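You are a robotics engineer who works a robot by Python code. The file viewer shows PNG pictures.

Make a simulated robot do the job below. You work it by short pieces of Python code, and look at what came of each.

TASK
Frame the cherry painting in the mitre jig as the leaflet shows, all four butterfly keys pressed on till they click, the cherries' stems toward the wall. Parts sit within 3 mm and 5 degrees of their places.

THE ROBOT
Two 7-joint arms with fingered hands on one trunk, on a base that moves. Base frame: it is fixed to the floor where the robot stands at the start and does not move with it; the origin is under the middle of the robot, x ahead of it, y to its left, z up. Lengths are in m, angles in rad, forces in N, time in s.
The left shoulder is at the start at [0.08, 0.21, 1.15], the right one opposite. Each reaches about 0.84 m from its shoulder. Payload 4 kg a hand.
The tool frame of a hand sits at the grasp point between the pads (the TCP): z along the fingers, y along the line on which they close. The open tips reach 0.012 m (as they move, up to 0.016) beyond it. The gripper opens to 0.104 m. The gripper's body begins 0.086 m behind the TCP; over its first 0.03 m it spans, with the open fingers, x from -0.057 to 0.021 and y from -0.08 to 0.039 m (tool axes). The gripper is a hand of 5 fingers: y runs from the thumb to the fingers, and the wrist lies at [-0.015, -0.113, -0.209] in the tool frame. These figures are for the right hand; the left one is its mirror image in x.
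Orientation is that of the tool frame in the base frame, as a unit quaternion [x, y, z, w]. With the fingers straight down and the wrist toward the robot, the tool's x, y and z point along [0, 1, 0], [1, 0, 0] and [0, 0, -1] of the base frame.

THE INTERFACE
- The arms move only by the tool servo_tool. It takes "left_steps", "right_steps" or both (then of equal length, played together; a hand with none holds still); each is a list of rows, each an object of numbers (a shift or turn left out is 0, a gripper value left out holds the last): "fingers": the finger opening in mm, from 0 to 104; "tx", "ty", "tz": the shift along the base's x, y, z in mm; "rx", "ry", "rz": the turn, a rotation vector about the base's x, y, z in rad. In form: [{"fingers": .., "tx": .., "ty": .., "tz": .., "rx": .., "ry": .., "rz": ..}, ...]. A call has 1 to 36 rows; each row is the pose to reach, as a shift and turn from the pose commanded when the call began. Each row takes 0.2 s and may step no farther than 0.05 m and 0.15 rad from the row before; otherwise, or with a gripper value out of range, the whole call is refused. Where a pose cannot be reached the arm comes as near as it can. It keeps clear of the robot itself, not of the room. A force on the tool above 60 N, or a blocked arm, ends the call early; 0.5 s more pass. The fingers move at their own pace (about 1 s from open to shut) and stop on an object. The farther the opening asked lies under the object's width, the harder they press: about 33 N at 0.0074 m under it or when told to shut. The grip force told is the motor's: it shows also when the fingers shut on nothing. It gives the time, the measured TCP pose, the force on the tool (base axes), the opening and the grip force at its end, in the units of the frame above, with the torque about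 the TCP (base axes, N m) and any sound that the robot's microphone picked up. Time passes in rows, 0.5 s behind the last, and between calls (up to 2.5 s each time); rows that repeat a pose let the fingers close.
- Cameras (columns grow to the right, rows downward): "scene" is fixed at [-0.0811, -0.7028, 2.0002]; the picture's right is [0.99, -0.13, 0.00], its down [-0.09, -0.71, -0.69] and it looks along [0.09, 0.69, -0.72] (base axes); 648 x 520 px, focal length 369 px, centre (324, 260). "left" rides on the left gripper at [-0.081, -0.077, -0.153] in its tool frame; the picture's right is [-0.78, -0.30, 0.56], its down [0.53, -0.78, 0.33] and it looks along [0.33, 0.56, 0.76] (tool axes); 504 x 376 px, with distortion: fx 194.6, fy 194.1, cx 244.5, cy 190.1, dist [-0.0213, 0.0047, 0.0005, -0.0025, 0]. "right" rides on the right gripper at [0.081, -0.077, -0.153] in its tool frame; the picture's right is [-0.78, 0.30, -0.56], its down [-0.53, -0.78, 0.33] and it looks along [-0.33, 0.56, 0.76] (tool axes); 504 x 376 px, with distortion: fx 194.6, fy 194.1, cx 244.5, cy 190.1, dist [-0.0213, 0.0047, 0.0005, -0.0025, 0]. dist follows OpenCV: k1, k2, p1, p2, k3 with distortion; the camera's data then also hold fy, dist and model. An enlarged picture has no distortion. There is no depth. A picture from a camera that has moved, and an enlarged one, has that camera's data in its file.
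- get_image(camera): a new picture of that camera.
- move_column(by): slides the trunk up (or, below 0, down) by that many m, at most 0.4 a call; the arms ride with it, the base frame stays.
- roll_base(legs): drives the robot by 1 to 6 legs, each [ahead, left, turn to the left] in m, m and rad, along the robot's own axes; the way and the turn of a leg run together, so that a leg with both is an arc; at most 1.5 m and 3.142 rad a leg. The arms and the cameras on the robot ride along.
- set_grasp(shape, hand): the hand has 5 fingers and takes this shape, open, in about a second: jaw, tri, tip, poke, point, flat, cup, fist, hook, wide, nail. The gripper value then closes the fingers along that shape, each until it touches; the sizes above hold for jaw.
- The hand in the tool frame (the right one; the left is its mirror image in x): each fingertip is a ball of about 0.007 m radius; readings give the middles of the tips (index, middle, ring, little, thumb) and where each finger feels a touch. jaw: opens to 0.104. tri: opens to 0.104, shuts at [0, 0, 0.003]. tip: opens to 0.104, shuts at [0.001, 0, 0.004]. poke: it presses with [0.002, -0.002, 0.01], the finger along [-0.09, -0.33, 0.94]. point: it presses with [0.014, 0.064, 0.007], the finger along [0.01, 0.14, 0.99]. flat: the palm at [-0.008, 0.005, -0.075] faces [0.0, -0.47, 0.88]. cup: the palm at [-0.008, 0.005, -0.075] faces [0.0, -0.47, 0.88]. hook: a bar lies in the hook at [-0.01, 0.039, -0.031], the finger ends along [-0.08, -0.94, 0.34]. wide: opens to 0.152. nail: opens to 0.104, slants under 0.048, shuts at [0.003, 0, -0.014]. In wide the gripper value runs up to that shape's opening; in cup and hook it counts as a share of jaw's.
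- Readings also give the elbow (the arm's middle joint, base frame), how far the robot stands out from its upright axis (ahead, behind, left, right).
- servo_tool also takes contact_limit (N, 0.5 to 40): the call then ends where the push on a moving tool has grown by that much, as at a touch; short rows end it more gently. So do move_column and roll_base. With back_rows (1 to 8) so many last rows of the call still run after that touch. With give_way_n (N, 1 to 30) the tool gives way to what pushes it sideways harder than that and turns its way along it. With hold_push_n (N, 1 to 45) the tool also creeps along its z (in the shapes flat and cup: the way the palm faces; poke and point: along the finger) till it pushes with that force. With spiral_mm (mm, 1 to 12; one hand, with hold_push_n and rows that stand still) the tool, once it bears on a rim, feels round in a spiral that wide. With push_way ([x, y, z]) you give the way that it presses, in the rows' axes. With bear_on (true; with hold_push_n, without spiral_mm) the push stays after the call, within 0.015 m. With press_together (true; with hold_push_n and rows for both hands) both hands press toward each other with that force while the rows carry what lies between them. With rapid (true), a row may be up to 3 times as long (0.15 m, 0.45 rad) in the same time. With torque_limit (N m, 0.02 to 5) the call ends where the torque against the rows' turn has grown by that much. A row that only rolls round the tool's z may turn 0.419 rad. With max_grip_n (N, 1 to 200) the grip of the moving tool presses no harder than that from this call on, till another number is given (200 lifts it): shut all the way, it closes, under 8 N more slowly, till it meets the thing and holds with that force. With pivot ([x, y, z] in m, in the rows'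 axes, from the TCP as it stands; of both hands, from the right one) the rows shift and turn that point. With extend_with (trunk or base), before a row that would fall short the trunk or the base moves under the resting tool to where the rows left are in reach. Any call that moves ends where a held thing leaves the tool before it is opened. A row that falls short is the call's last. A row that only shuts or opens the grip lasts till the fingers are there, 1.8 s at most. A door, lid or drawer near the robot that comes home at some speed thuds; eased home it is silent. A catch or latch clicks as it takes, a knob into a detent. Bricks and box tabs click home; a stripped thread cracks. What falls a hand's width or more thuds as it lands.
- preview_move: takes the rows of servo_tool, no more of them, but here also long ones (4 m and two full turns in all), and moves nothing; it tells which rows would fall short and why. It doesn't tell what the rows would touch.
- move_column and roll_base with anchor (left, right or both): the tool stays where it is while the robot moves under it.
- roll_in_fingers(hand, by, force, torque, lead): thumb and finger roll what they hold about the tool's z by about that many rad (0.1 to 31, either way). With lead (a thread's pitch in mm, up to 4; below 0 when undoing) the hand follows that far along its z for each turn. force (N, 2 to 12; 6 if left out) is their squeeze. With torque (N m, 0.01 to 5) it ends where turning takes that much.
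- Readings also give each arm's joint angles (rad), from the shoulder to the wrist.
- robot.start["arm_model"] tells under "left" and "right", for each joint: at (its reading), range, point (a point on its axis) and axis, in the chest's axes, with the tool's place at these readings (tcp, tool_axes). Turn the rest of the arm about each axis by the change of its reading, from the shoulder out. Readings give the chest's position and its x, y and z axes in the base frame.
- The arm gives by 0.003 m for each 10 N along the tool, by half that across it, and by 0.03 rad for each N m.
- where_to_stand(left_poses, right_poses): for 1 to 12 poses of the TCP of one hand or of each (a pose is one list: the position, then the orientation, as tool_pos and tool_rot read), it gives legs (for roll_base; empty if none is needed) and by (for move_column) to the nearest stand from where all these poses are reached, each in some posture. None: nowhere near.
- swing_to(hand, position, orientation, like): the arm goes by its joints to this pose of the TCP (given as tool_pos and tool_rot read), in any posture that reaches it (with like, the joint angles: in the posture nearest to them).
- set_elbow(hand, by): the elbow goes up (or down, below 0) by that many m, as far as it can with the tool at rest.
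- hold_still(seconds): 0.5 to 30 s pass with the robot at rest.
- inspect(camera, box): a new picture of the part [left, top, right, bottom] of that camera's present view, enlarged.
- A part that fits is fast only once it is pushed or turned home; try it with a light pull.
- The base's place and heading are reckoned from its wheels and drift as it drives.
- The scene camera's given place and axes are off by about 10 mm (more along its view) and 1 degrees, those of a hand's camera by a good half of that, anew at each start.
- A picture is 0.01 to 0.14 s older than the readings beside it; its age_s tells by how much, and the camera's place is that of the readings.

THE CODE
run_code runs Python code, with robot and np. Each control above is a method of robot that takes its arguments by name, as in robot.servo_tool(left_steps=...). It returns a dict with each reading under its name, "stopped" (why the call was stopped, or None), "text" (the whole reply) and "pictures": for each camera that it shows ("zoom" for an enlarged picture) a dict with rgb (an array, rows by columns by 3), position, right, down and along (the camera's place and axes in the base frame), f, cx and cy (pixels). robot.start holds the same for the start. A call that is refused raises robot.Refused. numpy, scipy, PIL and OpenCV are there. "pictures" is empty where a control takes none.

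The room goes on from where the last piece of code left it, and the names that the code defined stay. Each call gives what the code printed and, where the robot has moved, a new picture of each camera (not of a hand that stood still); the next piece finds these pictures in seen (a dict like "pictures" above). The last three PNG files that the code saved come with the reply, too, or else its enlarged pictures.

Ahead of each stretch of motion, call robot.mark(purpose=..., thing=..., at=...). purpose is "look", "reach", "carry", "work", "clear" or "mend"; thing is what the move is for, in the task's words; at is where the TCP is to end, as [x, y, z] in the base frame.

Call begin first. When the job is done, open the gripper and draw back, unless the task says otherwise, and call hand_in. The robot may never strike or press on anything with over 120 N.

Request:
begin()

```text
The code runs in /workdir/runs/start0.
time_s: 0.0
left_tool_pos: [0.4665, 0.3996, 1.1205]
left_tool_rot: [0.707, 0.707, -0.001, 0.0]
left_ft_force: [-0.1, -0.7, -0.4]
left_moment: [0.02, 0.01, -0.01]
left_grip_width: 0.1038
left_finger_force: 0.1
left_shape: jaw
left_fingertips: [[-0.006, 0.0579, 0.0023], [0.0115, 0.0588, 0.0038], [0.0285, 0.0604, 0.0003], [0.0428, 0.0572, -0.0186], [-0.0001, -0.0592, 0.0027]]
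left_joint angles: [1.018, 1.332, -0.459, 1.627, 1.019, -2.014, 0.108]
left_elbow: [0.225, 0.4598, 1.0632]
right_tool_pos: [0.4242, -0.0517, 1.0383]
right_tool_rot: [0.707, 0.707, -0.001, 0.0]
right_ft_force: [0.7, -0.5, 0.6]
right_moment: [-0.01, 0.0, 0.0]
right_grip_width: 0.1035
right_finger_force: 0.2
right_shape: jaw
right_fingertips: [[0.006, 0.0577, 0.0033], [-0.012, 0.0591, 0.0033], [-0.0276, 0.059, 0.0001], [-0.0433, 0.0569, -0.0184], [-0.0007, -0.0589, 0.0016]]
right_joint angles: [-1.072, 1.044, 0.583, 2.018, -0.962, -2.012, -0.26]
right_elbow: [0.1906, 0.0176, 0.9859]
trunk travel left (down, up): [-0.525, 0.315]
robot x, y, heading: [0.0008, -0.0015, -0.003]
stands out: [0.542, 0.27, 0.527, 0.297]
chest position: [0.0032, 0.0018, 1.1504]
chest axes: [[1.0, 0.0, -0.0022], [0.0, 1.0, -0.0017], [0.0022, 0.0017, 1.0]]
at 0 s; pictures: scene, right, left
```

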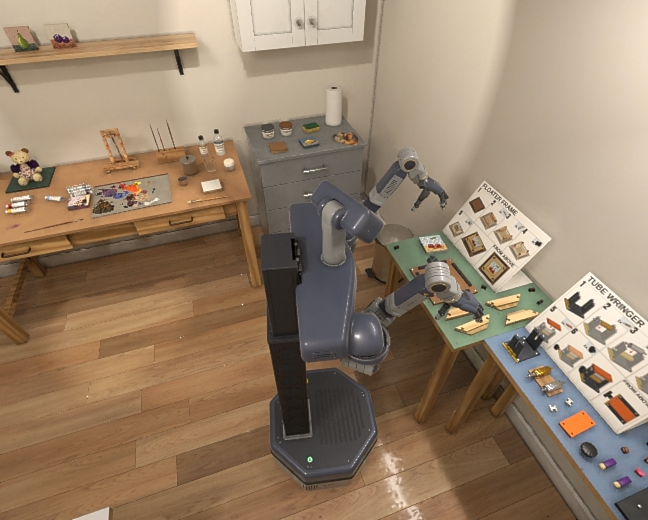

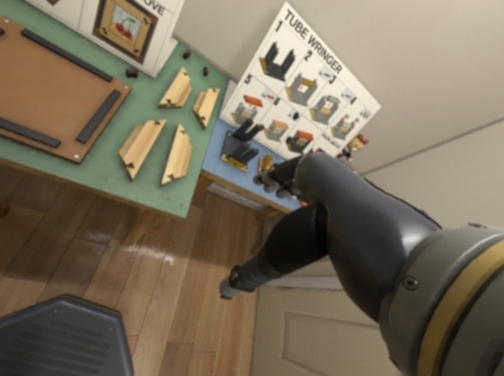

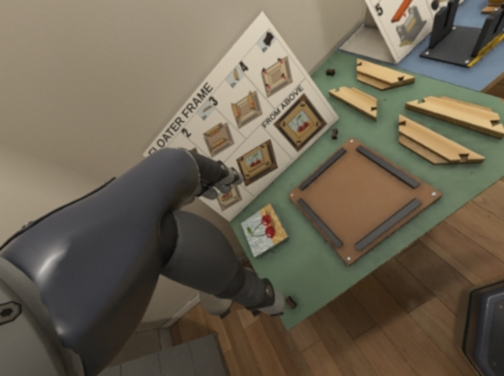

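```python
import os, json
from PIL import Image
print(robot.start.keys())
for k,v in robot.start['pictures'].items():
    print(k, {a:b for a,b in v.items() if a!='rgb'})
r=robot.inspect(camera='scene', box=[440,175,560,295])
print(r['text'])
r=robot.inspect(camera='scene', box=[380,225,560,355])
r=robot.inspect(camera='left', box=[140,0,350,230])
```

```text
dict_keys(['stopped', 'text', 'time_s', 'left_tool_pos', 'left_tool_rot', 'left_ft_force', 'left_moment', 'left_grip_width', 'left_finger_force', 'left_shape', 'left_fingertips', 'left_joint angles', 'left_elbow', 'right_tool_pos', 'right_tool_rot', 'right_ft_force', 'right_moment', 'right_grip_width', 'right_finger_force', 'right_shape', 'right_fingertips', 'right_joint angles', 'right_elbow', 'trunk travel left (down, up)', 'robot x, y, heading', 'stands out', 'chest position', 'chest axes', 'pictures', 'arm_model'])
scene {'position': array([-0.0811, -0.7028,  2.0002]), 'right': array([ 0.9913, -0.1315,  0.    ]), 'down': array([-0.0946, -0.7129, -0.6949]), 'along': array([ 0.0914,  0.6888, -0.7192]), 'f': 369.2, 'cx': 324.0, 'cy': 260.0, 'age_s': 0.04}
right {'position': array([0.3484, 0.0289, 1.1905]), 'right': array([ 0.2964, -0.7757,  0.5572]), 'down': array([-0.7761, -0.5356, -0.3327]), 'along': array([ 0.5565, -0.3338, -0.7609]), 'f': 194.6, 'cx': 244.5, 'cy': 190.1, 'fy': 194.1, 'dist': array([-0.0213,  0.0047,  0.0005, -0.0025,  0.    ]), 'model': 'radial', 'age_s': 0.042}
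left {'position': array([0.3908, 0.3201, 1.2724]), 'right': array([-0.2981, -0.776 , -0.556 ]), 'down': array([-0.7779,  0.535 , -0.3297]), 'along': array([ 0.5532,  0.3342, -0.763 ]), 'f': 194.6, 'cx': 244.5, 'cy': 190.1, 'fy': 194.1, 'dist': array([-0.0213,  0.0047,  0.0005, -0.0025,  0.    ]), 'model': 'radial', 'age_s': 0.018}
4.33 times; it has an f, cx and cy of its own
at 0 s; pictures: 002_zoom.png, 003_zoom.png, 004_zoom.png
```

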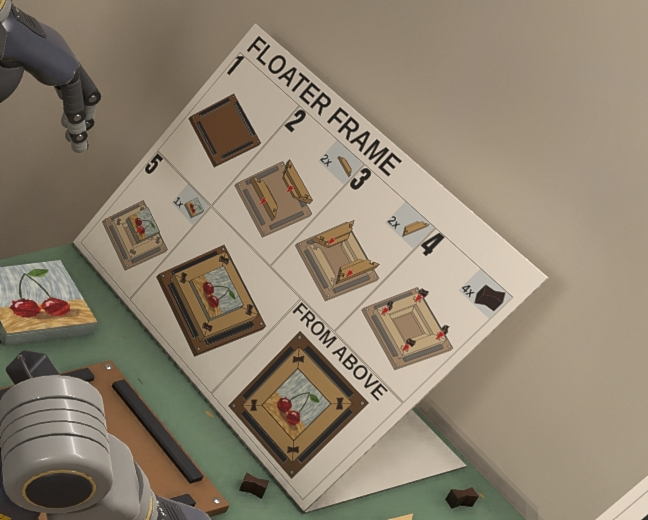

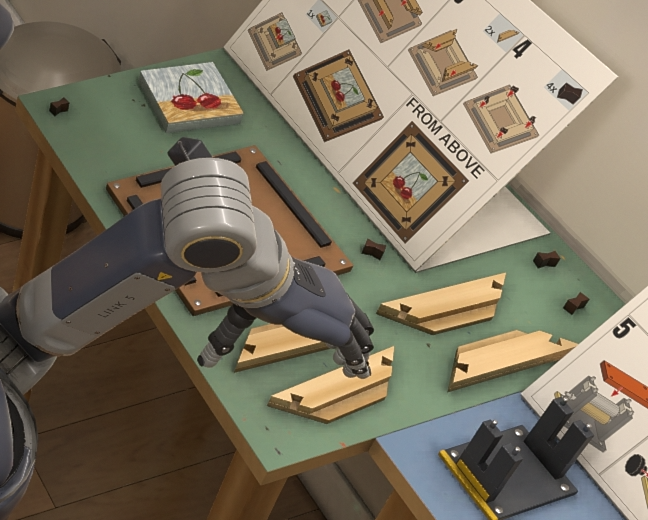

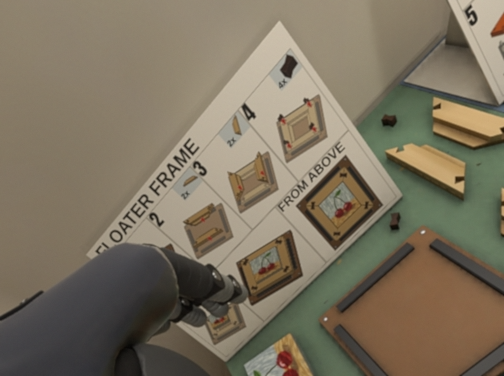

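```python
def zoom(cam, box, name=None, scale=1):
    r=robot.inspect(camera=cam, box=box)
    p=r['pictures']['zoom']
    if name:
        im=Image.fromarray(p['rgb'])
        if scale!=1: im=im.resize((int(im.width*scale),int(im.height*scale)),Image.LANCZOS)
        im.save(name)
    return p
a=zoom('scene',[470,190,520,240],'a.png',1.6)
b=zoom('scene',[490,215,540,265],'b.png',1.6)
c=zoom('scene',[465,225,530,290],'c.png',1.6)
print(a['rgb'].shape)
```

```text
(520, 648, 3)
at 0 s; pictures: a.png, b.png, c.png
```

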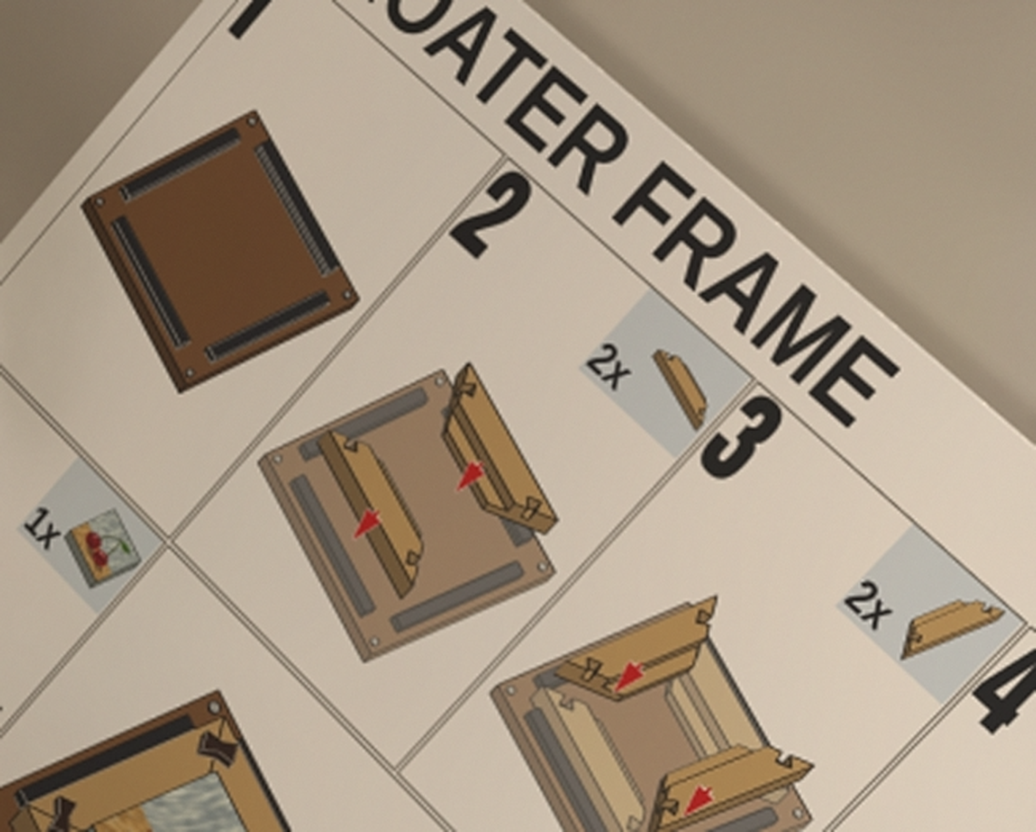

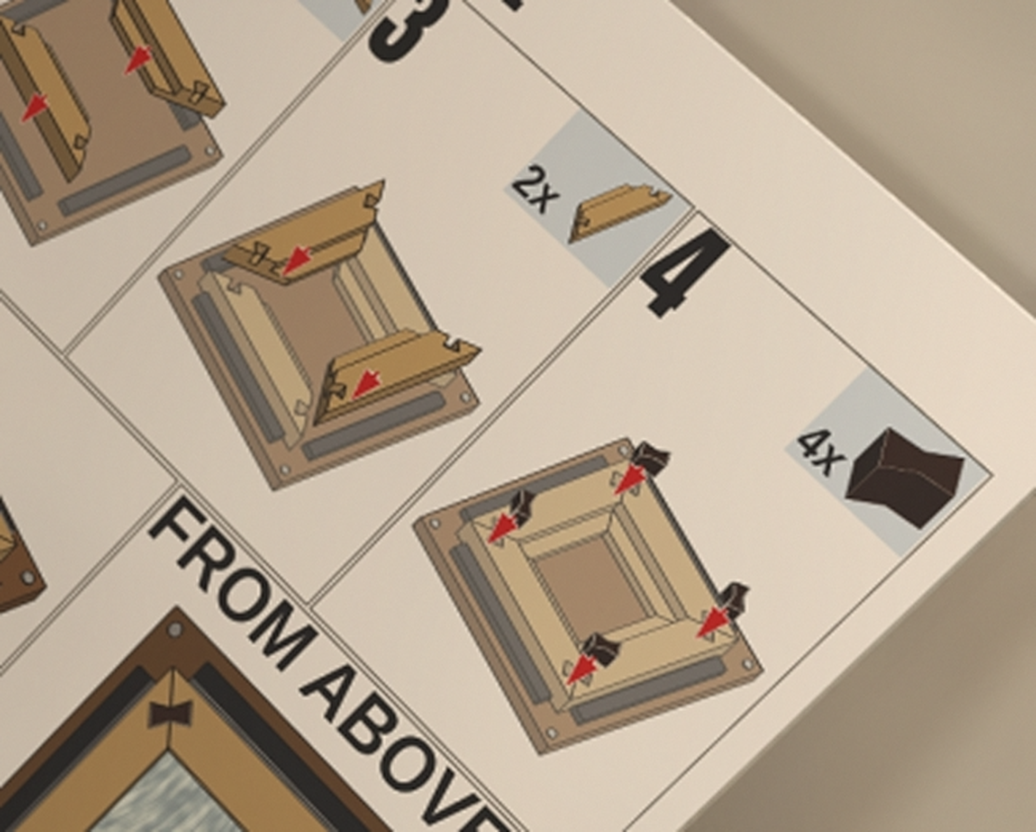

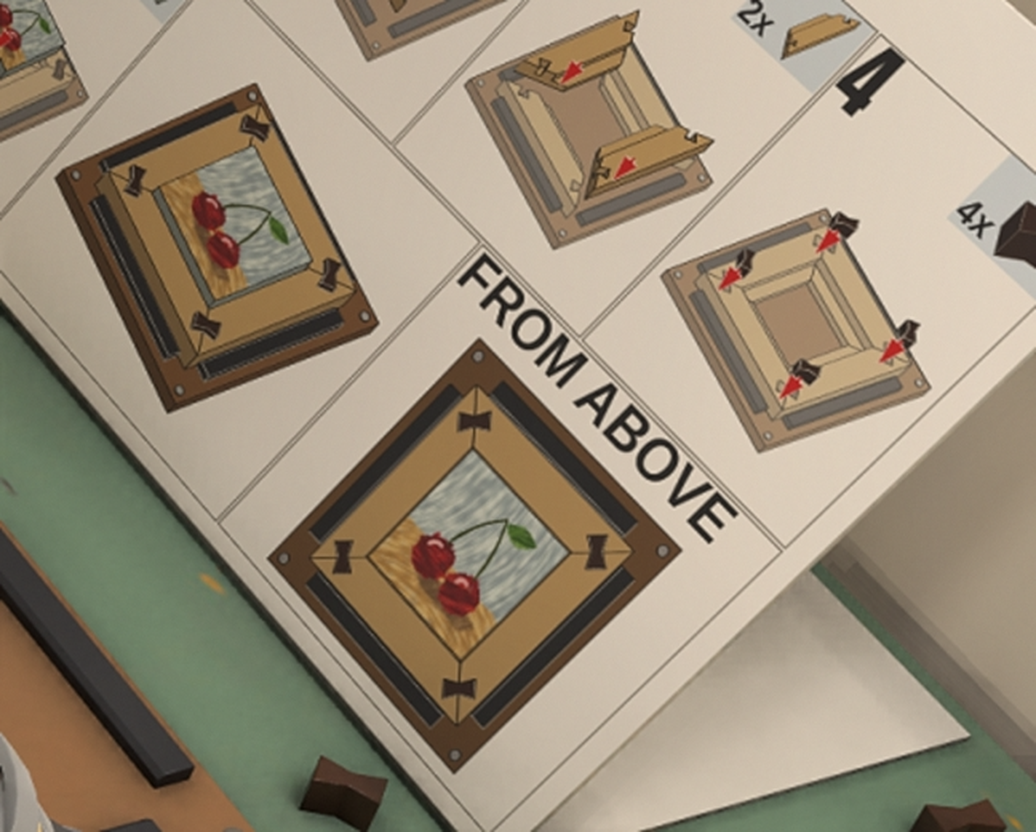

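```python
a=zoom('left',[320,40,504,178],'a.png',2)
b=zoom('left',[225,125,450,295],'b.png',2)
c=zoom('right',[100,40,240,200],'c.png',2)
print(a['rgb'].shape)
```

```text
(376, 504, 3)
at 0 s; pictures: a.png, b.png, c.png
```

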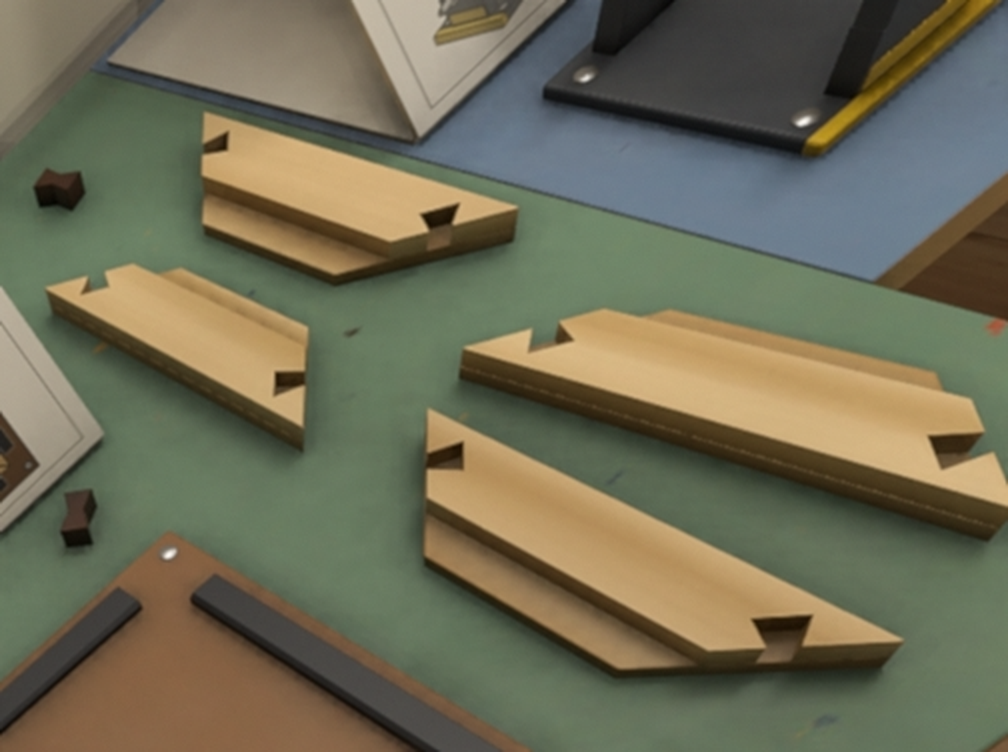

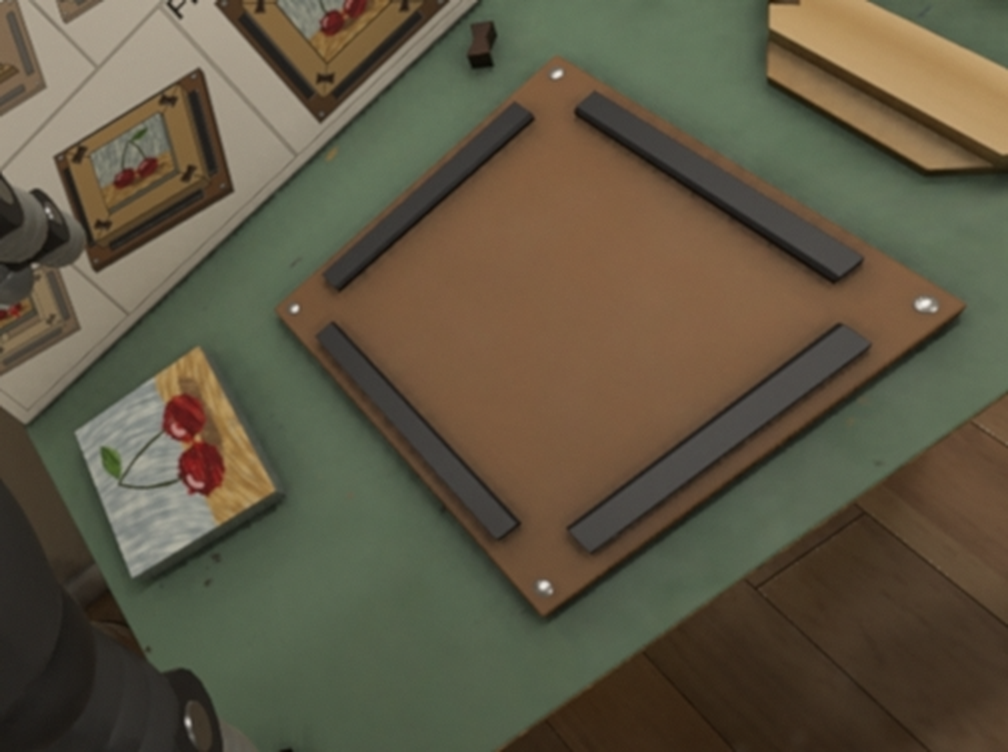

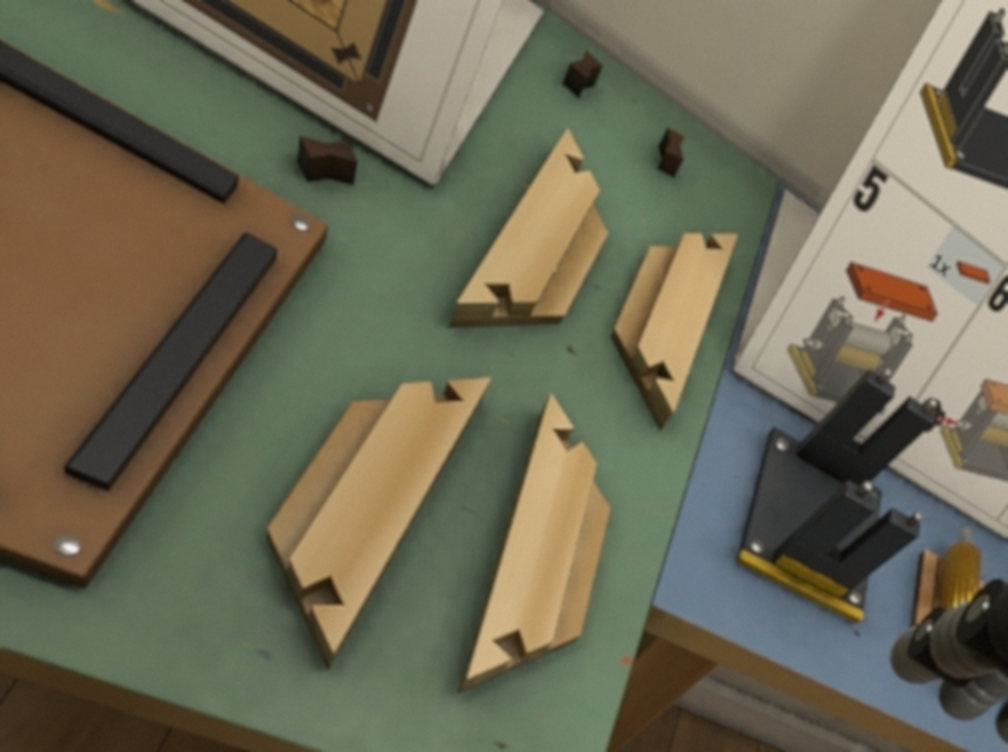

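```python
a=zoom('scene',[475,275,555,335],'a.png',1.6)
b=zoom('scene',[435,295,505,350],'b.png',1.6)
c=zoom('scene',[385,225,455,280],'c.png',1.6)
```

```text
at 0 s; pictures: a.png, b.png, c.png
```

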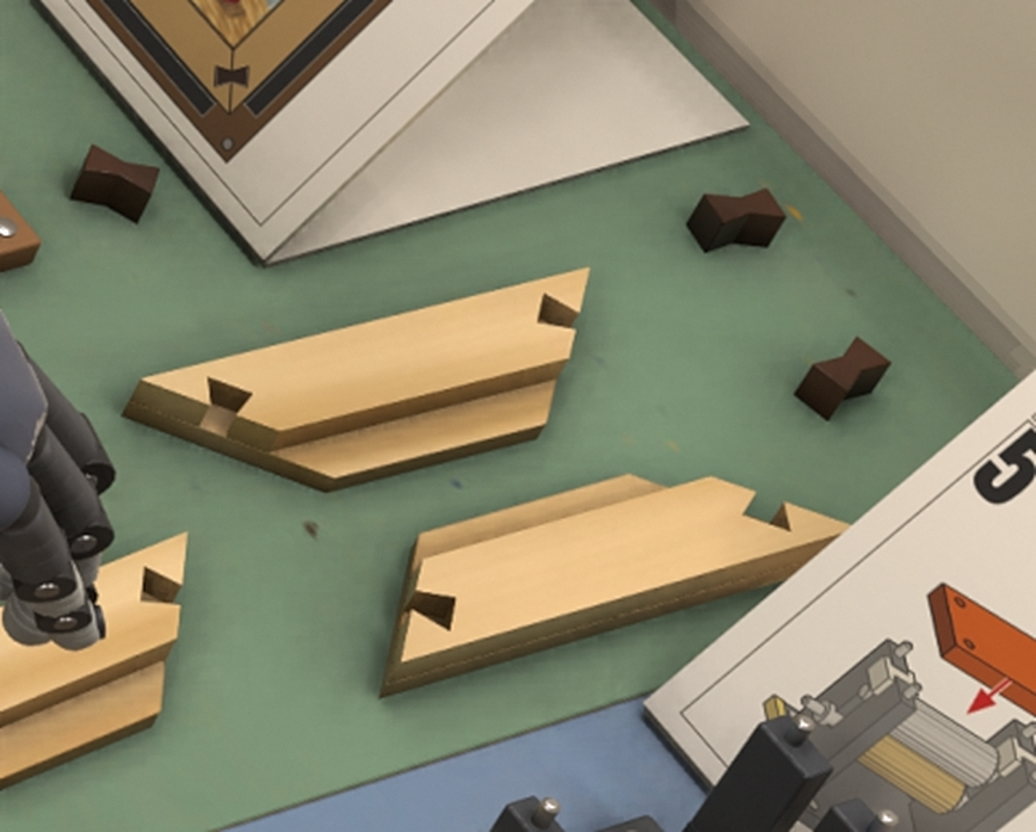

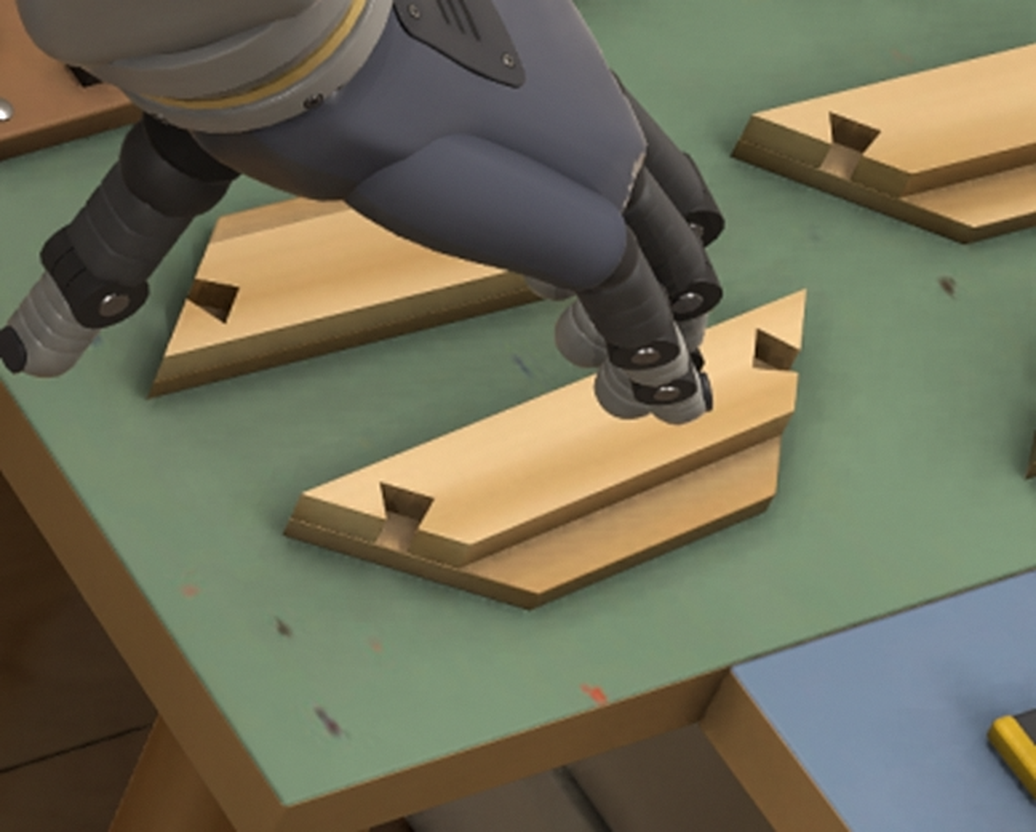

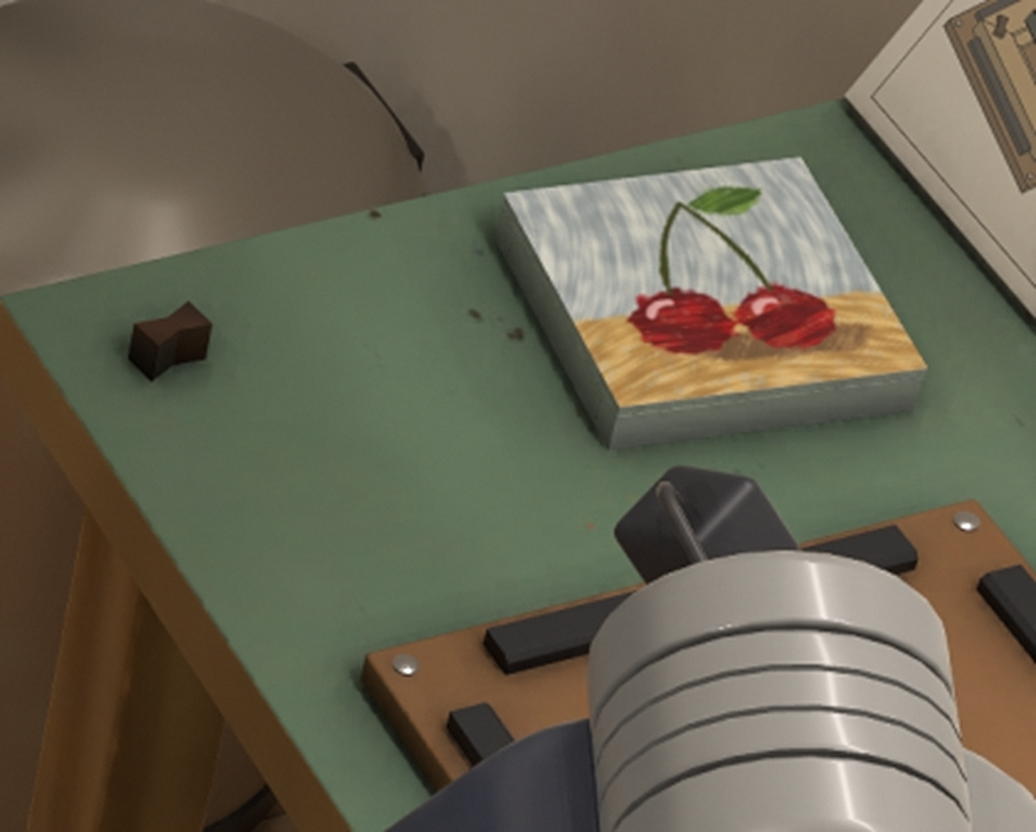

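```python
import cv2
from scipy.spatial.transform import Rotation as Rot
from scipy.optimize import least_squares
np.set_printoptions(precision=4, suppress=True, linewidth=150)
V={}
def view(name, cam, box, scale=2, save=True):
    r=robot.inspect(camera=cam, box=box)
    p=dict(r['pictures']['zoom']); p['scale']=scale; p['cam']=cam; p['box']=box
    V[name]=p
    if save:
        im=Image.fromarray(p['rgb']); im=im.resize((int(im.width*scale),int(im.height*scale)),Image.LANCZOS); im.save(name+'.png')
    return p
def Rc(p): return np.stack([p['right'],p['down'],p['along']],1)
def ray(p,u,v):
    s=p.get('scale',1)
    u=(u+0.5)/s-0.5; v=(v+0.5)/s-0.5
    x=(u-p['cx'])/p['f']; y=(v-p['cy'])/p.get('fy',p['f'])
    if p.get('dist') is not None:
        xy=cv2.undistortPoints(np.array([[[x,y]]],float),np.eye(3),np.array(p['dist'],float))[0,0]; x,y=xy
    d=Rc(p)@np.array([x,y,1.]); return np.array(p['position']), d/np.linalg.norm(d)
def onz(p,u,v,z):
    o,d=ray(p,u,v); return o+d*(z-o[2])/d[2]
def tri(obs):
    A=np.zeros((3,3));b=np.zeros(3);rs=[]
    for n,u,v in obs:
        o,d=ray(V[n],u,v); M=np.eye(3)-np.outer(d,d); A+=M;b+=M@o; rs.append((o,M))
    X=np.linalg.solve(A,b); return X,[round(np.linalg.norm(M@(X-o))*1000,1) for o,M in rs]
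view('L1','left',[320,40,504,178],save=False)
view('L2','left',[225,125,450,295],save=False)
view('R1','right',[100,40,240,200],save=False)
view('S1','scene',[475,275,555,335],1.6,save=False)
view('S2','scene',[435,295,505,350],1.6,save=False)
view('S3','scene',[385,225,455,280],1.6,save=False)
for n in V: print(n,{a:b for a,b in V[n].items() if a!='rgb'})
print('screw far right',tri([('L2',557,73),('R1',300,225),('S1',7,229)]))
print('screw far right',tri([('L1',169,553),('R1',300,225)]))
print('screw near right',tri([('L2',926,304),('R1',68,546),('S2',3,110)]))
print('screw near left',tri([('L2',544,587),('S3',404,664)]))
print('screw far left',tri([('L2',294,308),('S3',966,521)]))
print('paint',tri([('L2',200,346),('S3',926,368)]),tri([('L2',280,491),('S3',619,406)]),tri([('L2',131,577),('S3',504,192)]),tri([('L2',76,431),('S3',801,157)]))
print('rail A top tip near', tri([('L1',305,425),('R1',459,299),('S1',140,379)]))
print('rail A top tip far', tri([('L1',46,287),('R1',568,128),('S1',590,267)]))
```

```text
L1 {'position': array([0.3908, 0.3201, 1.2724]), 'right': array([-0.2981, -0.776 , -0.556 ]), 'down': array([-0.7779,  0.535 , -0.3297]), 'along': array([ 0.5532,  0.3342, -0.763 ]), 'f': 507.5, 'cx': -198.3, 'cy': 407.0, 'age_s': 0.018, 'scale': 2, 'cam': 'left', 'box': [320, 40, 504, 178]}
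L2 {'position': array([0.3908, 0.3201, 1.2724]), 'right': array([-0.2981, -0.776 , -0.556 ]), 'down': array([-0.7779,  0.535 , -0.3297]), 'along': array([ 0.5532,  0.3342, -0.763 ]), 'f': 418.8, 'cx': 45.0, 'cy': 144.2, 'age_s': 0.018, 'scale': 2, 'cam': 'left', 'box': [225, 125, 450, 295]}
R1 {'position': array([0.3484, 0.0289, 1.1905]), 'right': array([ 0.2964, -0.7757,  0.5572]), 'down': array([-0.7761, -0.5356, -0.3327]), 'along': array([ 0.5565, -0.3338, -0.7609]), 'f': 449.5, 'cx': 425.7, 'cy': 353.3, 'age_s': 0.042, 'scale': 2, 'cam': 'right', 'box': [100, 40, 240, 200]}
S1 {'position': array([-0.0811, -0.7028,  2.0002]), 'right': array([ 0.9913, -0.1315,  0.    ]), 'down': array([-0.0946, -0.7129, -0.6949]), 'along': array([ 0.0914,  0.6888, -0.7192]), 'f': 2990.9, 'cx': -1223.1, 'cy': -104.5, 'age_s': 0.04, 'scale': 1.6, 'cam': 'scene', 'box': [475, 275, 555, 335]}
S2 {'position': array([-0.0811, -0.7028,  2.0002]), 'right': array([ 0.9913, -0.1315,  0.    ]), 'down': array([-0.0946, -0.7129, -0.6949]), 'along': array([ 0.0914,  0.6888, -0.7192]), 'f': 3418.1, 'cx': -1027.5, 'cy': -318.6, 'age_s': 0.04, 'scale': 1.6, 'cam': 'scene', 'box': [435, 295, 505, 350]}
S3 {'position': array([-0.0811, -0.7028,  2.0002]), 'right': array([ 0.9913, -0.1315,  0.    ]), 'down': array([-0.0946, -0.7129, -0.6949]), 'along': array([ 0.0914,  0.6888, -0.7192]), 'f': 3418.1, 'cx': -564.7, 'cy': 329.4, 'age_s': 0.04, 'scale': 1.6, 'cam': 'scene', 'box': [385, 225, 455, 280]}
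screw far right (array([0.6849, 0.2053, 0.7879]), [np.float64(5.2), np.float64(10.3), np.float64(7.7)])
screw far right (array([0.672 , 0.2074, 0.8067]), [np.float64(3.7), np.float64(3.7)])
screw near right (array([0.4877, 0.1651, 0.7957]), [np.float64(9.6), np.float64(10.2), np.float64(9.6)])
screw near left (array([0.4483, 0.3593, 0.7814]), [np.float64(10.6), np.float64(10.6)])
screw far left (array([0.6574, 0.4094, 0.7596]), [np.float64(4.0), np.float64(4.0)])
paint (array([0.6738, 0.483 , 0.7537]), [np.float64(3.7), np.float64(3.7)]) (array([0.5554, 0.4673, 0.7687]), [np.float64(9.6), np.float64(9.6)]) (array([0.5597, 0.595 , 0.7474]), [np.float64(12.1), np.float64(12.1)]) (array([0.6854, 0.6175, 0.724 ]), [np.float64(5.0), np.float64(5.0)])
rail A top tip near (array([0.6953, 0.1327, 0.8   ]), [np.float64(5.1), np.float64(10.9), np.float64(7.4)])
rail A top tip far (array([0.8648, 0.1601, 0.7956]), [np.float64(1.3), np.float64(9.1), np.float64(8.0)])
at 0 s; pictures: 017_zoom.png, 018_zoom.png, 019_zoom.png
```

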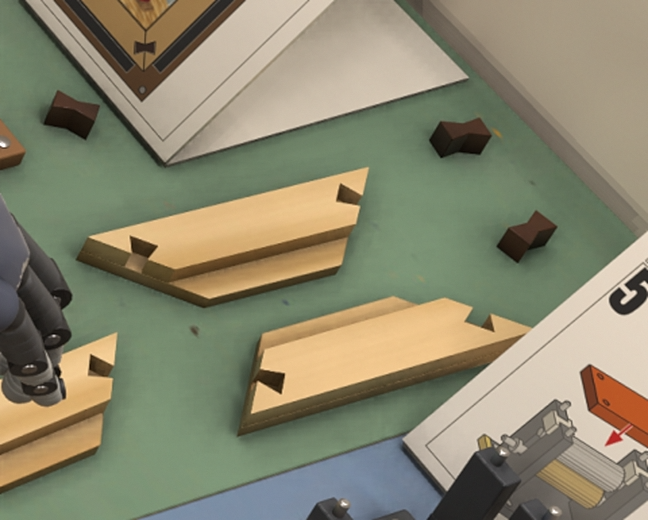

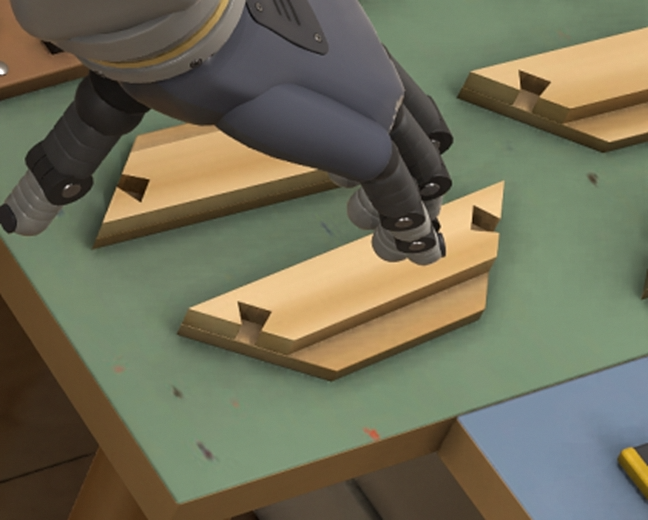

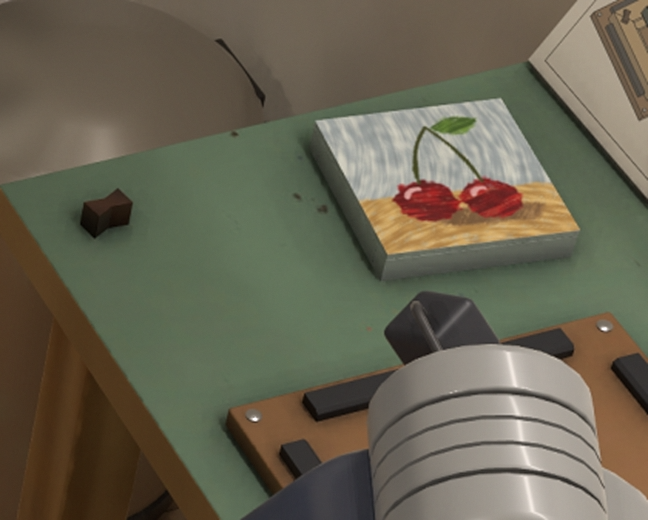

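```python
P={}; PR={}   # params, priors (mean, sigma)
def addp(n,v,s=None):
    P[n]=float(v)
    if s is not None: PR[n]=(float(v),s)
for c,(st,sr) in dict(scene=(0.012,0.017),left=(0.005,0.009),right=(0.005,0.009)).items():
    for i in range(3): addp(f'{c}_t{i}',0,st); addp(f'{c}_w{i}',0,sr)
def campose(p,P):
    c=p.get('ckey',p['cam']); R=Rc(p)
    U,_,Vt=np.linalg.svd(R); R=U@Vt
    t=np.array(p['position'])+R@np.array([P[f'{c}_t{i}'] for i in range(3)])
    R=R@Rot.from_rotvec([P[f'{c}_w{i}'] for i in range(3)]).as_matrix()
    k=p.get('vkey')
    if k and f'{k}_t0' in P:
        t=t+np.array([P[f'{k}_t{i}'] for i in range(3)]); R=Rot.from_rotvec([P[f'{k}_w{i}'] for i in range(3)]).as_matrix()@R
    return t,R
def proj(p,X,P=None,pose=None):
    P=P or globals()['P']
    t,R=pose or campose(p,P); q=(np.atleast_2d(X)-t)@R
    x=q[:,0]/q[:,2]; y=q[:,1]/q[:,2]
    if p.get('dist') is not None:
        k1,k2,p1,p2,k3=p['dist']; r2=x*x+y*y; f=1+k1*r2+k2*r2*r2
        x,y=x*f+2*p1*x*y+p2*(r2+2*x*x), y*f+p1*(r2+2*y*y)+2*p2*x*y
    s=p.get('scale',1)
    return np.stack([(x*p['f']+p['cx']+0.5)*s-0.5,(y*p.get('fy',p['f'])+p['cy']+0.5)*s-0.5],1)
def cray(p,u,v):
    o,d=ray(p,u,v); t,R=campose(p,P); return t, R@np.linalg.solve(Rc(p),d)
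def conz(n,u,v,z):
    o,d=cray(V[n],u,v); return o+d*(z-o[2])/d[2]
def place(P,n,l):
    c,s=np.cos(P[n+'_a']),np.sin(P[n+'_a']); l=np.array(l,float)
    return np.stack([P[n+'_x']+c*l[...,0]-s*l[...,1],P[n+'_y']+s*l[...,0]+c*l[...,1],P['zt']+P.get(n+'_z',0)+l[...,2]],-1)
# rail local: x along length, y from the outer face (0) toward the ledge
def railpt(n,kind,sg):
    def f(P):
        L=P.get(n+'_L',P.get('L'))/2
        l={'to':(sg*L,0,P['H']),'bo':(sg*L,0,0),'ti':(sg*(L-P['W']),P['W'],P['H']),'le':(sg*(L-P['W2']),P['W2'],P['H2'])}[kind]
        return place(P,n,l)
    return f
addp('zt',0.78);addp('H',0.02);addp('H2',0.008);addp('W',0.033);addp('W2',0.05)
for n,x,y,a in [('A',0.78,0.145,0.2+np.pi),('B',0.78,0.02,0.2),('C',0.57,0.08,0.2),('D',0.57,0.04,0.3+np.pi)]:
    addp(n+'_x',x);addp(n+'_y',y);addp(n+'_a',a);addp(n+'_L',0.17)
OBS=[]
def ob(v,u,w,f,lab='',sig=2.0): OBS.append((v,u,w,f,lab,sig))
far={'A':-1,'B':1,'C':1,'D':-1}
def railobs(v,n,**k):
    for key,(u,w) in k.items():
        sg=far[n]*(1 if key[2]=='f' else -1); ob(v,u,w,railpt(n,key[:2],sg),n+key)
railobs('L1','B',tof=(205,113),ton=(517,207),tif=(202,177),tin=(390,241),lef=(203,224),len=(333,276),bon=(514,240))
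railobs('L1','A',tof=(46,287),ton=(305,425),tif=(135,264),lef=(180,268),len=(308,326),bon=(302,450))
railobs('L1','D',tof=(463,348),tif=(604,309),tin=(973,399),lef=(668,310),len=(937,373),bof=(460,378),bon=(989,540))
railobs('L1','C',tof=(428,408),ton=(903,642),tif=(426,496),tin=(706,651),lef=(425,558),len=(617,669),bon=(882,668))
railobs('R1','A',tof=(568,128),ton=(459,299),bon=(449,326),tif=(599,189),tin=(537,300),lef=(607,230),len=(562,315))
railobs('R1','B',tof=(738,234),ton=(672,409),bon=(662,428),tif=(684,233),tin=(637,347),lef=(650,247),len=(615,331))
railobs('R1','C',tof=(491,377),ton=(333,650),tif=(402,384),tin=(289,558),lef=(353,402),len=(267,534),bon=(329,668))
railobs('R1','D',tof=(552,394),ton=(467,680),tif=(596,462),tin=(552,645),lef=(610,506),len=(580,636),bon=(459,692))
railobs('S1','A',ton=(140,379),tof=(590,267),bon=(122,413),tin=(277,431),tif=(570,357),len=(331,477),lef=(538,425))
railobs('S1','B',ton=(402,662),bon=(380,697),tin=(421,560),tif=(714,477),len=(418,534),lef=(629,474))
railobs('S1','D',tof=(187,532),tif=(178,636),lef=(161,713))
railobs('S2','D',ton=(303,493),tof=(806,289),bon=(284,533),tin=(472,544),tif=(794,410),len=(536,594),lef=(774,494))
railobs('S2','C',ton=(167,355),bon=(148,399),len=(218,217))
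# jig local: x toward the wall, y left
addp('J_x',0.57);addp('J_y',0.285);addp('J_a',0.2);addp('JH',0.01);addp('FH',0.016)
for k,v in dict(Jpx=0.11,Jpy=0.11,Jsx=0.1,Jsy=0.1,Fix=0.087,Fiy=0.087,Fw=0.014,Flx=0.07,Fly=0.07,SH=0.012).items(): addp(k,v)
def jp(kind,sx,sy):
    def f(P):
        l={'pl':(sx*P['Jpx'],sy*P['Jpy'],P['JH']),'plb':(sx*P['Jpx'],sy*P['Jpy'],0),'sc':(sx*P['Jsx'],sy*P['Jsy'],P['SH']),
           'xi':(sx*P['Fix'],sy*P['Fly'],P['FH']),'xo':(sx*(P['Fix']+P['Fw']),sy*P['Fly'],P['FH']),
           'yi':(sx*P['Flx'],sy*P['Fiy'],P['FH']),'yo':(sx*P['Flx'],sy*(P['Fiy']+P['Fw']),P['FH'])}[kind]
        return place(P,'J',l)
    return f
def jo(v,*L):
    for k,sx,sy,u,w in L: ob(v,u,w,jp(k,sx,sy),f'J{k}{sx}{sy}')
jo('L2',('sc',1,-1,557,73),('sc',-1,-1,926,304),('sc',-1,1,544,587),('sc',1,1,294,308),('pl',1,-1,558,56),('pl',-1,-1,966,305),('pl',-1,1,545,615),('pl',1,1,277,311),
   ('xo',1,-1,516,101),('xi',1,-1,534,115),('xi',1,1,337,286),('xo',1,1,323,275),('yo',1,-1,594,92),('yo',-1,-1,862,259),('yi',-1,-1,839,278),('yi',1,-1,576,107),
   ('xi',-1,-1,843,323),('xo',-1,-1,871,343),('xo',-1,1,590,552),('xi',-1,1,568,529),('yi',1,1,333,322),('yi',-1,1,519,521),('yo',-1,1,499,539),('yo',1,1,317,335))
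jo('R1',('sc',1,-1,300,225),('sc',-1,-1,68,546),('yi',1,-1,247,233),('yo',1,-1,277,250),('yo',-1,-1,104,481),('yi',-1,-1,66,467),('xo',1,-1,237,178),('xi',1,-1,222,194),('pl',1,-1,327,228),('pl',-1,-1,85,578))
jo('S3',('sc',-1,1,404,664),('sc',1,1,966,521),('yo',-1,1,485,632),('yi',-1,1,505,660),('yo',1,1,898,526),('yi',1,1,917,554),('xo',-1,1,448,711),('xi',-1,1,487,703),('xi',1,1,978,576),('xo',1,1,1021,565),('pl',-1,1,368,655),('pl',1,1,974,500))
jo('S1',('sc',1,-1,7,229),('pl',1,-1,40,242)); jo('S2',('sc',-1,-1,3,110)); jo('L1',('sc',1,-1,169,553))
# painting local: x toward stems
addp('Q_x',0.61);addp('Q_y',0.52);addp('Q_a',1.7);addp('Qx',0.05);addp('Qy',0.05);addp('QH',0.02)
def qp(sx,sy,top=1): return lambda P: place(P,'Q',(sx*P['Qx'],sy*P['Qy'],P['QH']*top))
for v,u,w,a in [('L2',200,346,(-1,-1)),('L2',280,491,(-1,1)),('L2',131,577,(1,1)),('L2',76,431,(1,-1)),('S3',926,368,(-1,-1)),('S3',619,406,(-1,1)),('S3',504,192,(1,1)),('S3',801,157,(1,-1)),('S3',609,449,(-1,1,0)),('S3',912,411,(-1,-1,0))]:
    ob(v,u,w,qp(*a),'Q'+str(a))
EXTRA=[]
def solve(free=None,obs=None,verbose=True,thr=2.5):
    obs=OBS if obs is None else obs
    free=list(P) if free is None else free
    def res(x):
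        Q=dict(P); Q.update(zip(free,x)); r=[]; cp={}
        for v,u,w,f,lab,sig in obs:
            if v not in cp: cp[v]=campose(V[v],Q)
            r+=list((proj(V[v],f(Q),Q,cp[v])[0]-(u,w))/sig)
        for e in EXTRA: r+=list(np.atleast_1d(e(Q)))
        r+=[(Q[n]-PR[n][0])/PR[n][1] for n in free if n in PR]
        return np.array(r)
    s=least_squares(res,[P[n] for n in free],loss='soft_l1',f_scale=1.5,x_scale=0.01)
    P.update(zip(free,map(float,s.x))); r=res(s.x)
    if verbose:
        print('rms',np.sqrt(np.mean(r[:2*len(obs)]**2)))
        for i,o in enumerate(obs):
            if np.hypot(*r[2*i:2*i+2])>thr: print(o[0],o[4],r[2*i:2*i+2]*o[5])
    sd=np.sqrt(np.diag(np.linalg.pinv(s.jac.T@s.jac)))
    return dict(zip(free,sd))
sd=solve()
print({k:(round(v,4),round(float(sd[k]),4)) for k,v in P.items()})
```

```text
rms 0.6505188304378199
R1 Clen [ 0.1698 -5.1065]
S1 Alef [ 6.9133 -0.746 ]
S3 Jxi11 [ 5.7238 -1.2258]
{'scene_t0': (-0.0017, 0.0072), 'scene_w0': (0.015, 0.0023), 'scene_t1': (0.0028, 0.0057), 'scene_w1': (-0.0037, 0.0043), 'scene_t2': (0.0021, 0.0111), 'scene_w2': (-0.0106, 0.0044), 'left_t0': (-0.0007, 0.0041), 'left_w0': (0.0075, 0.0039), 'left_t1': (-0.0036, 0.0042), 'left_w1': (-0.0009, 0.0042), 'left_t2': (0.0076, 0.0057), 'left_w2': (-0.0026, 0.0048), 'right_t0': (0.0006, 0.0039), 'right_w0': (0.0113, 0.0047), 'right_t1': (0.0038, 0.0041), 'right_w1': (-0.0017, 0.0047), 'right_t2': (-0.0073, 0.0055), 'right_w2': (0.001, 0.0051), 'zt': (0.8048, 0.0076), 'H': (0.018, 0.0004), 'H2': (0.0065, 0.0004), 'W': (0.0295, 0.0003), 'W2': (0.0435, 0.0005), 'A_x': (0.7654, 0.0068), 'A_y': (0.1548, 0.0047), 'A_a': (3.2999, 0.0065), 'A_L': (0.1637, 0.0017), 'B_x': (0.7966, 0.007), 'B_y': (0.0464, 0.0048), 'B_a': (0.1838, 0.0065), 'B_L': (0.1637, 0.0017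), 'C_x': (0.5775, 0.0055), 'C_y': (0.096, 0.0042), 'C_a': (0.1557, 0.0065), 'C_L': (0.1635, 0.0017), 'D_x': (0.595, 0.0056), 'D_y': (0.0606, 0.0042), 'D_a': (3.43, 0.0062), 'D_L': (0.1638, 0.0017), 'J_x': (0.5585, 0.0055), 'J_y': (0.2856, 0.0045), 'J_a': (0.2027, 0.0059), 'JH': (0.0096, 0.0008), 'FH': (0.017, 0.0007), 'Jpx': (0.1041, 0.0011), 'Jpy': (0.1043, 0.0011), 'Jsx': (0.0958, 0.001), 'Jsy': (0.0961, 0.001), 'Fix': (0.084, 0.0009), 'Fiy': (0.0837, 0.0009), 'Fw': (0.0121, 0.0003), 'Flx': (0.07, 0.0007), 'Fly': (0.0697, 0.0007), 'SH': (0.0112, 0.0007), 'Q_x': (0.5879, 0.0061), 'Q_y': (0.5068, 0.006), 'Q_a': (1.6223, 0.0075), 'Qx': (0.0509, 0.0007), 'Qy': (0.0506, 0.0006), 'QH': (0.0183, 0.0008)}
at 0 s; pictures: none, as the robot has not moved
```

```python
a=view('R2','right',[165,42,225,87],2)
b=view('R3','right',[125,55,185,100],2)
c=view('L3','left',[262,280,322,325],2)
```

```text
at 0 s; pictures: R2.png, R3.png, L3.png
```

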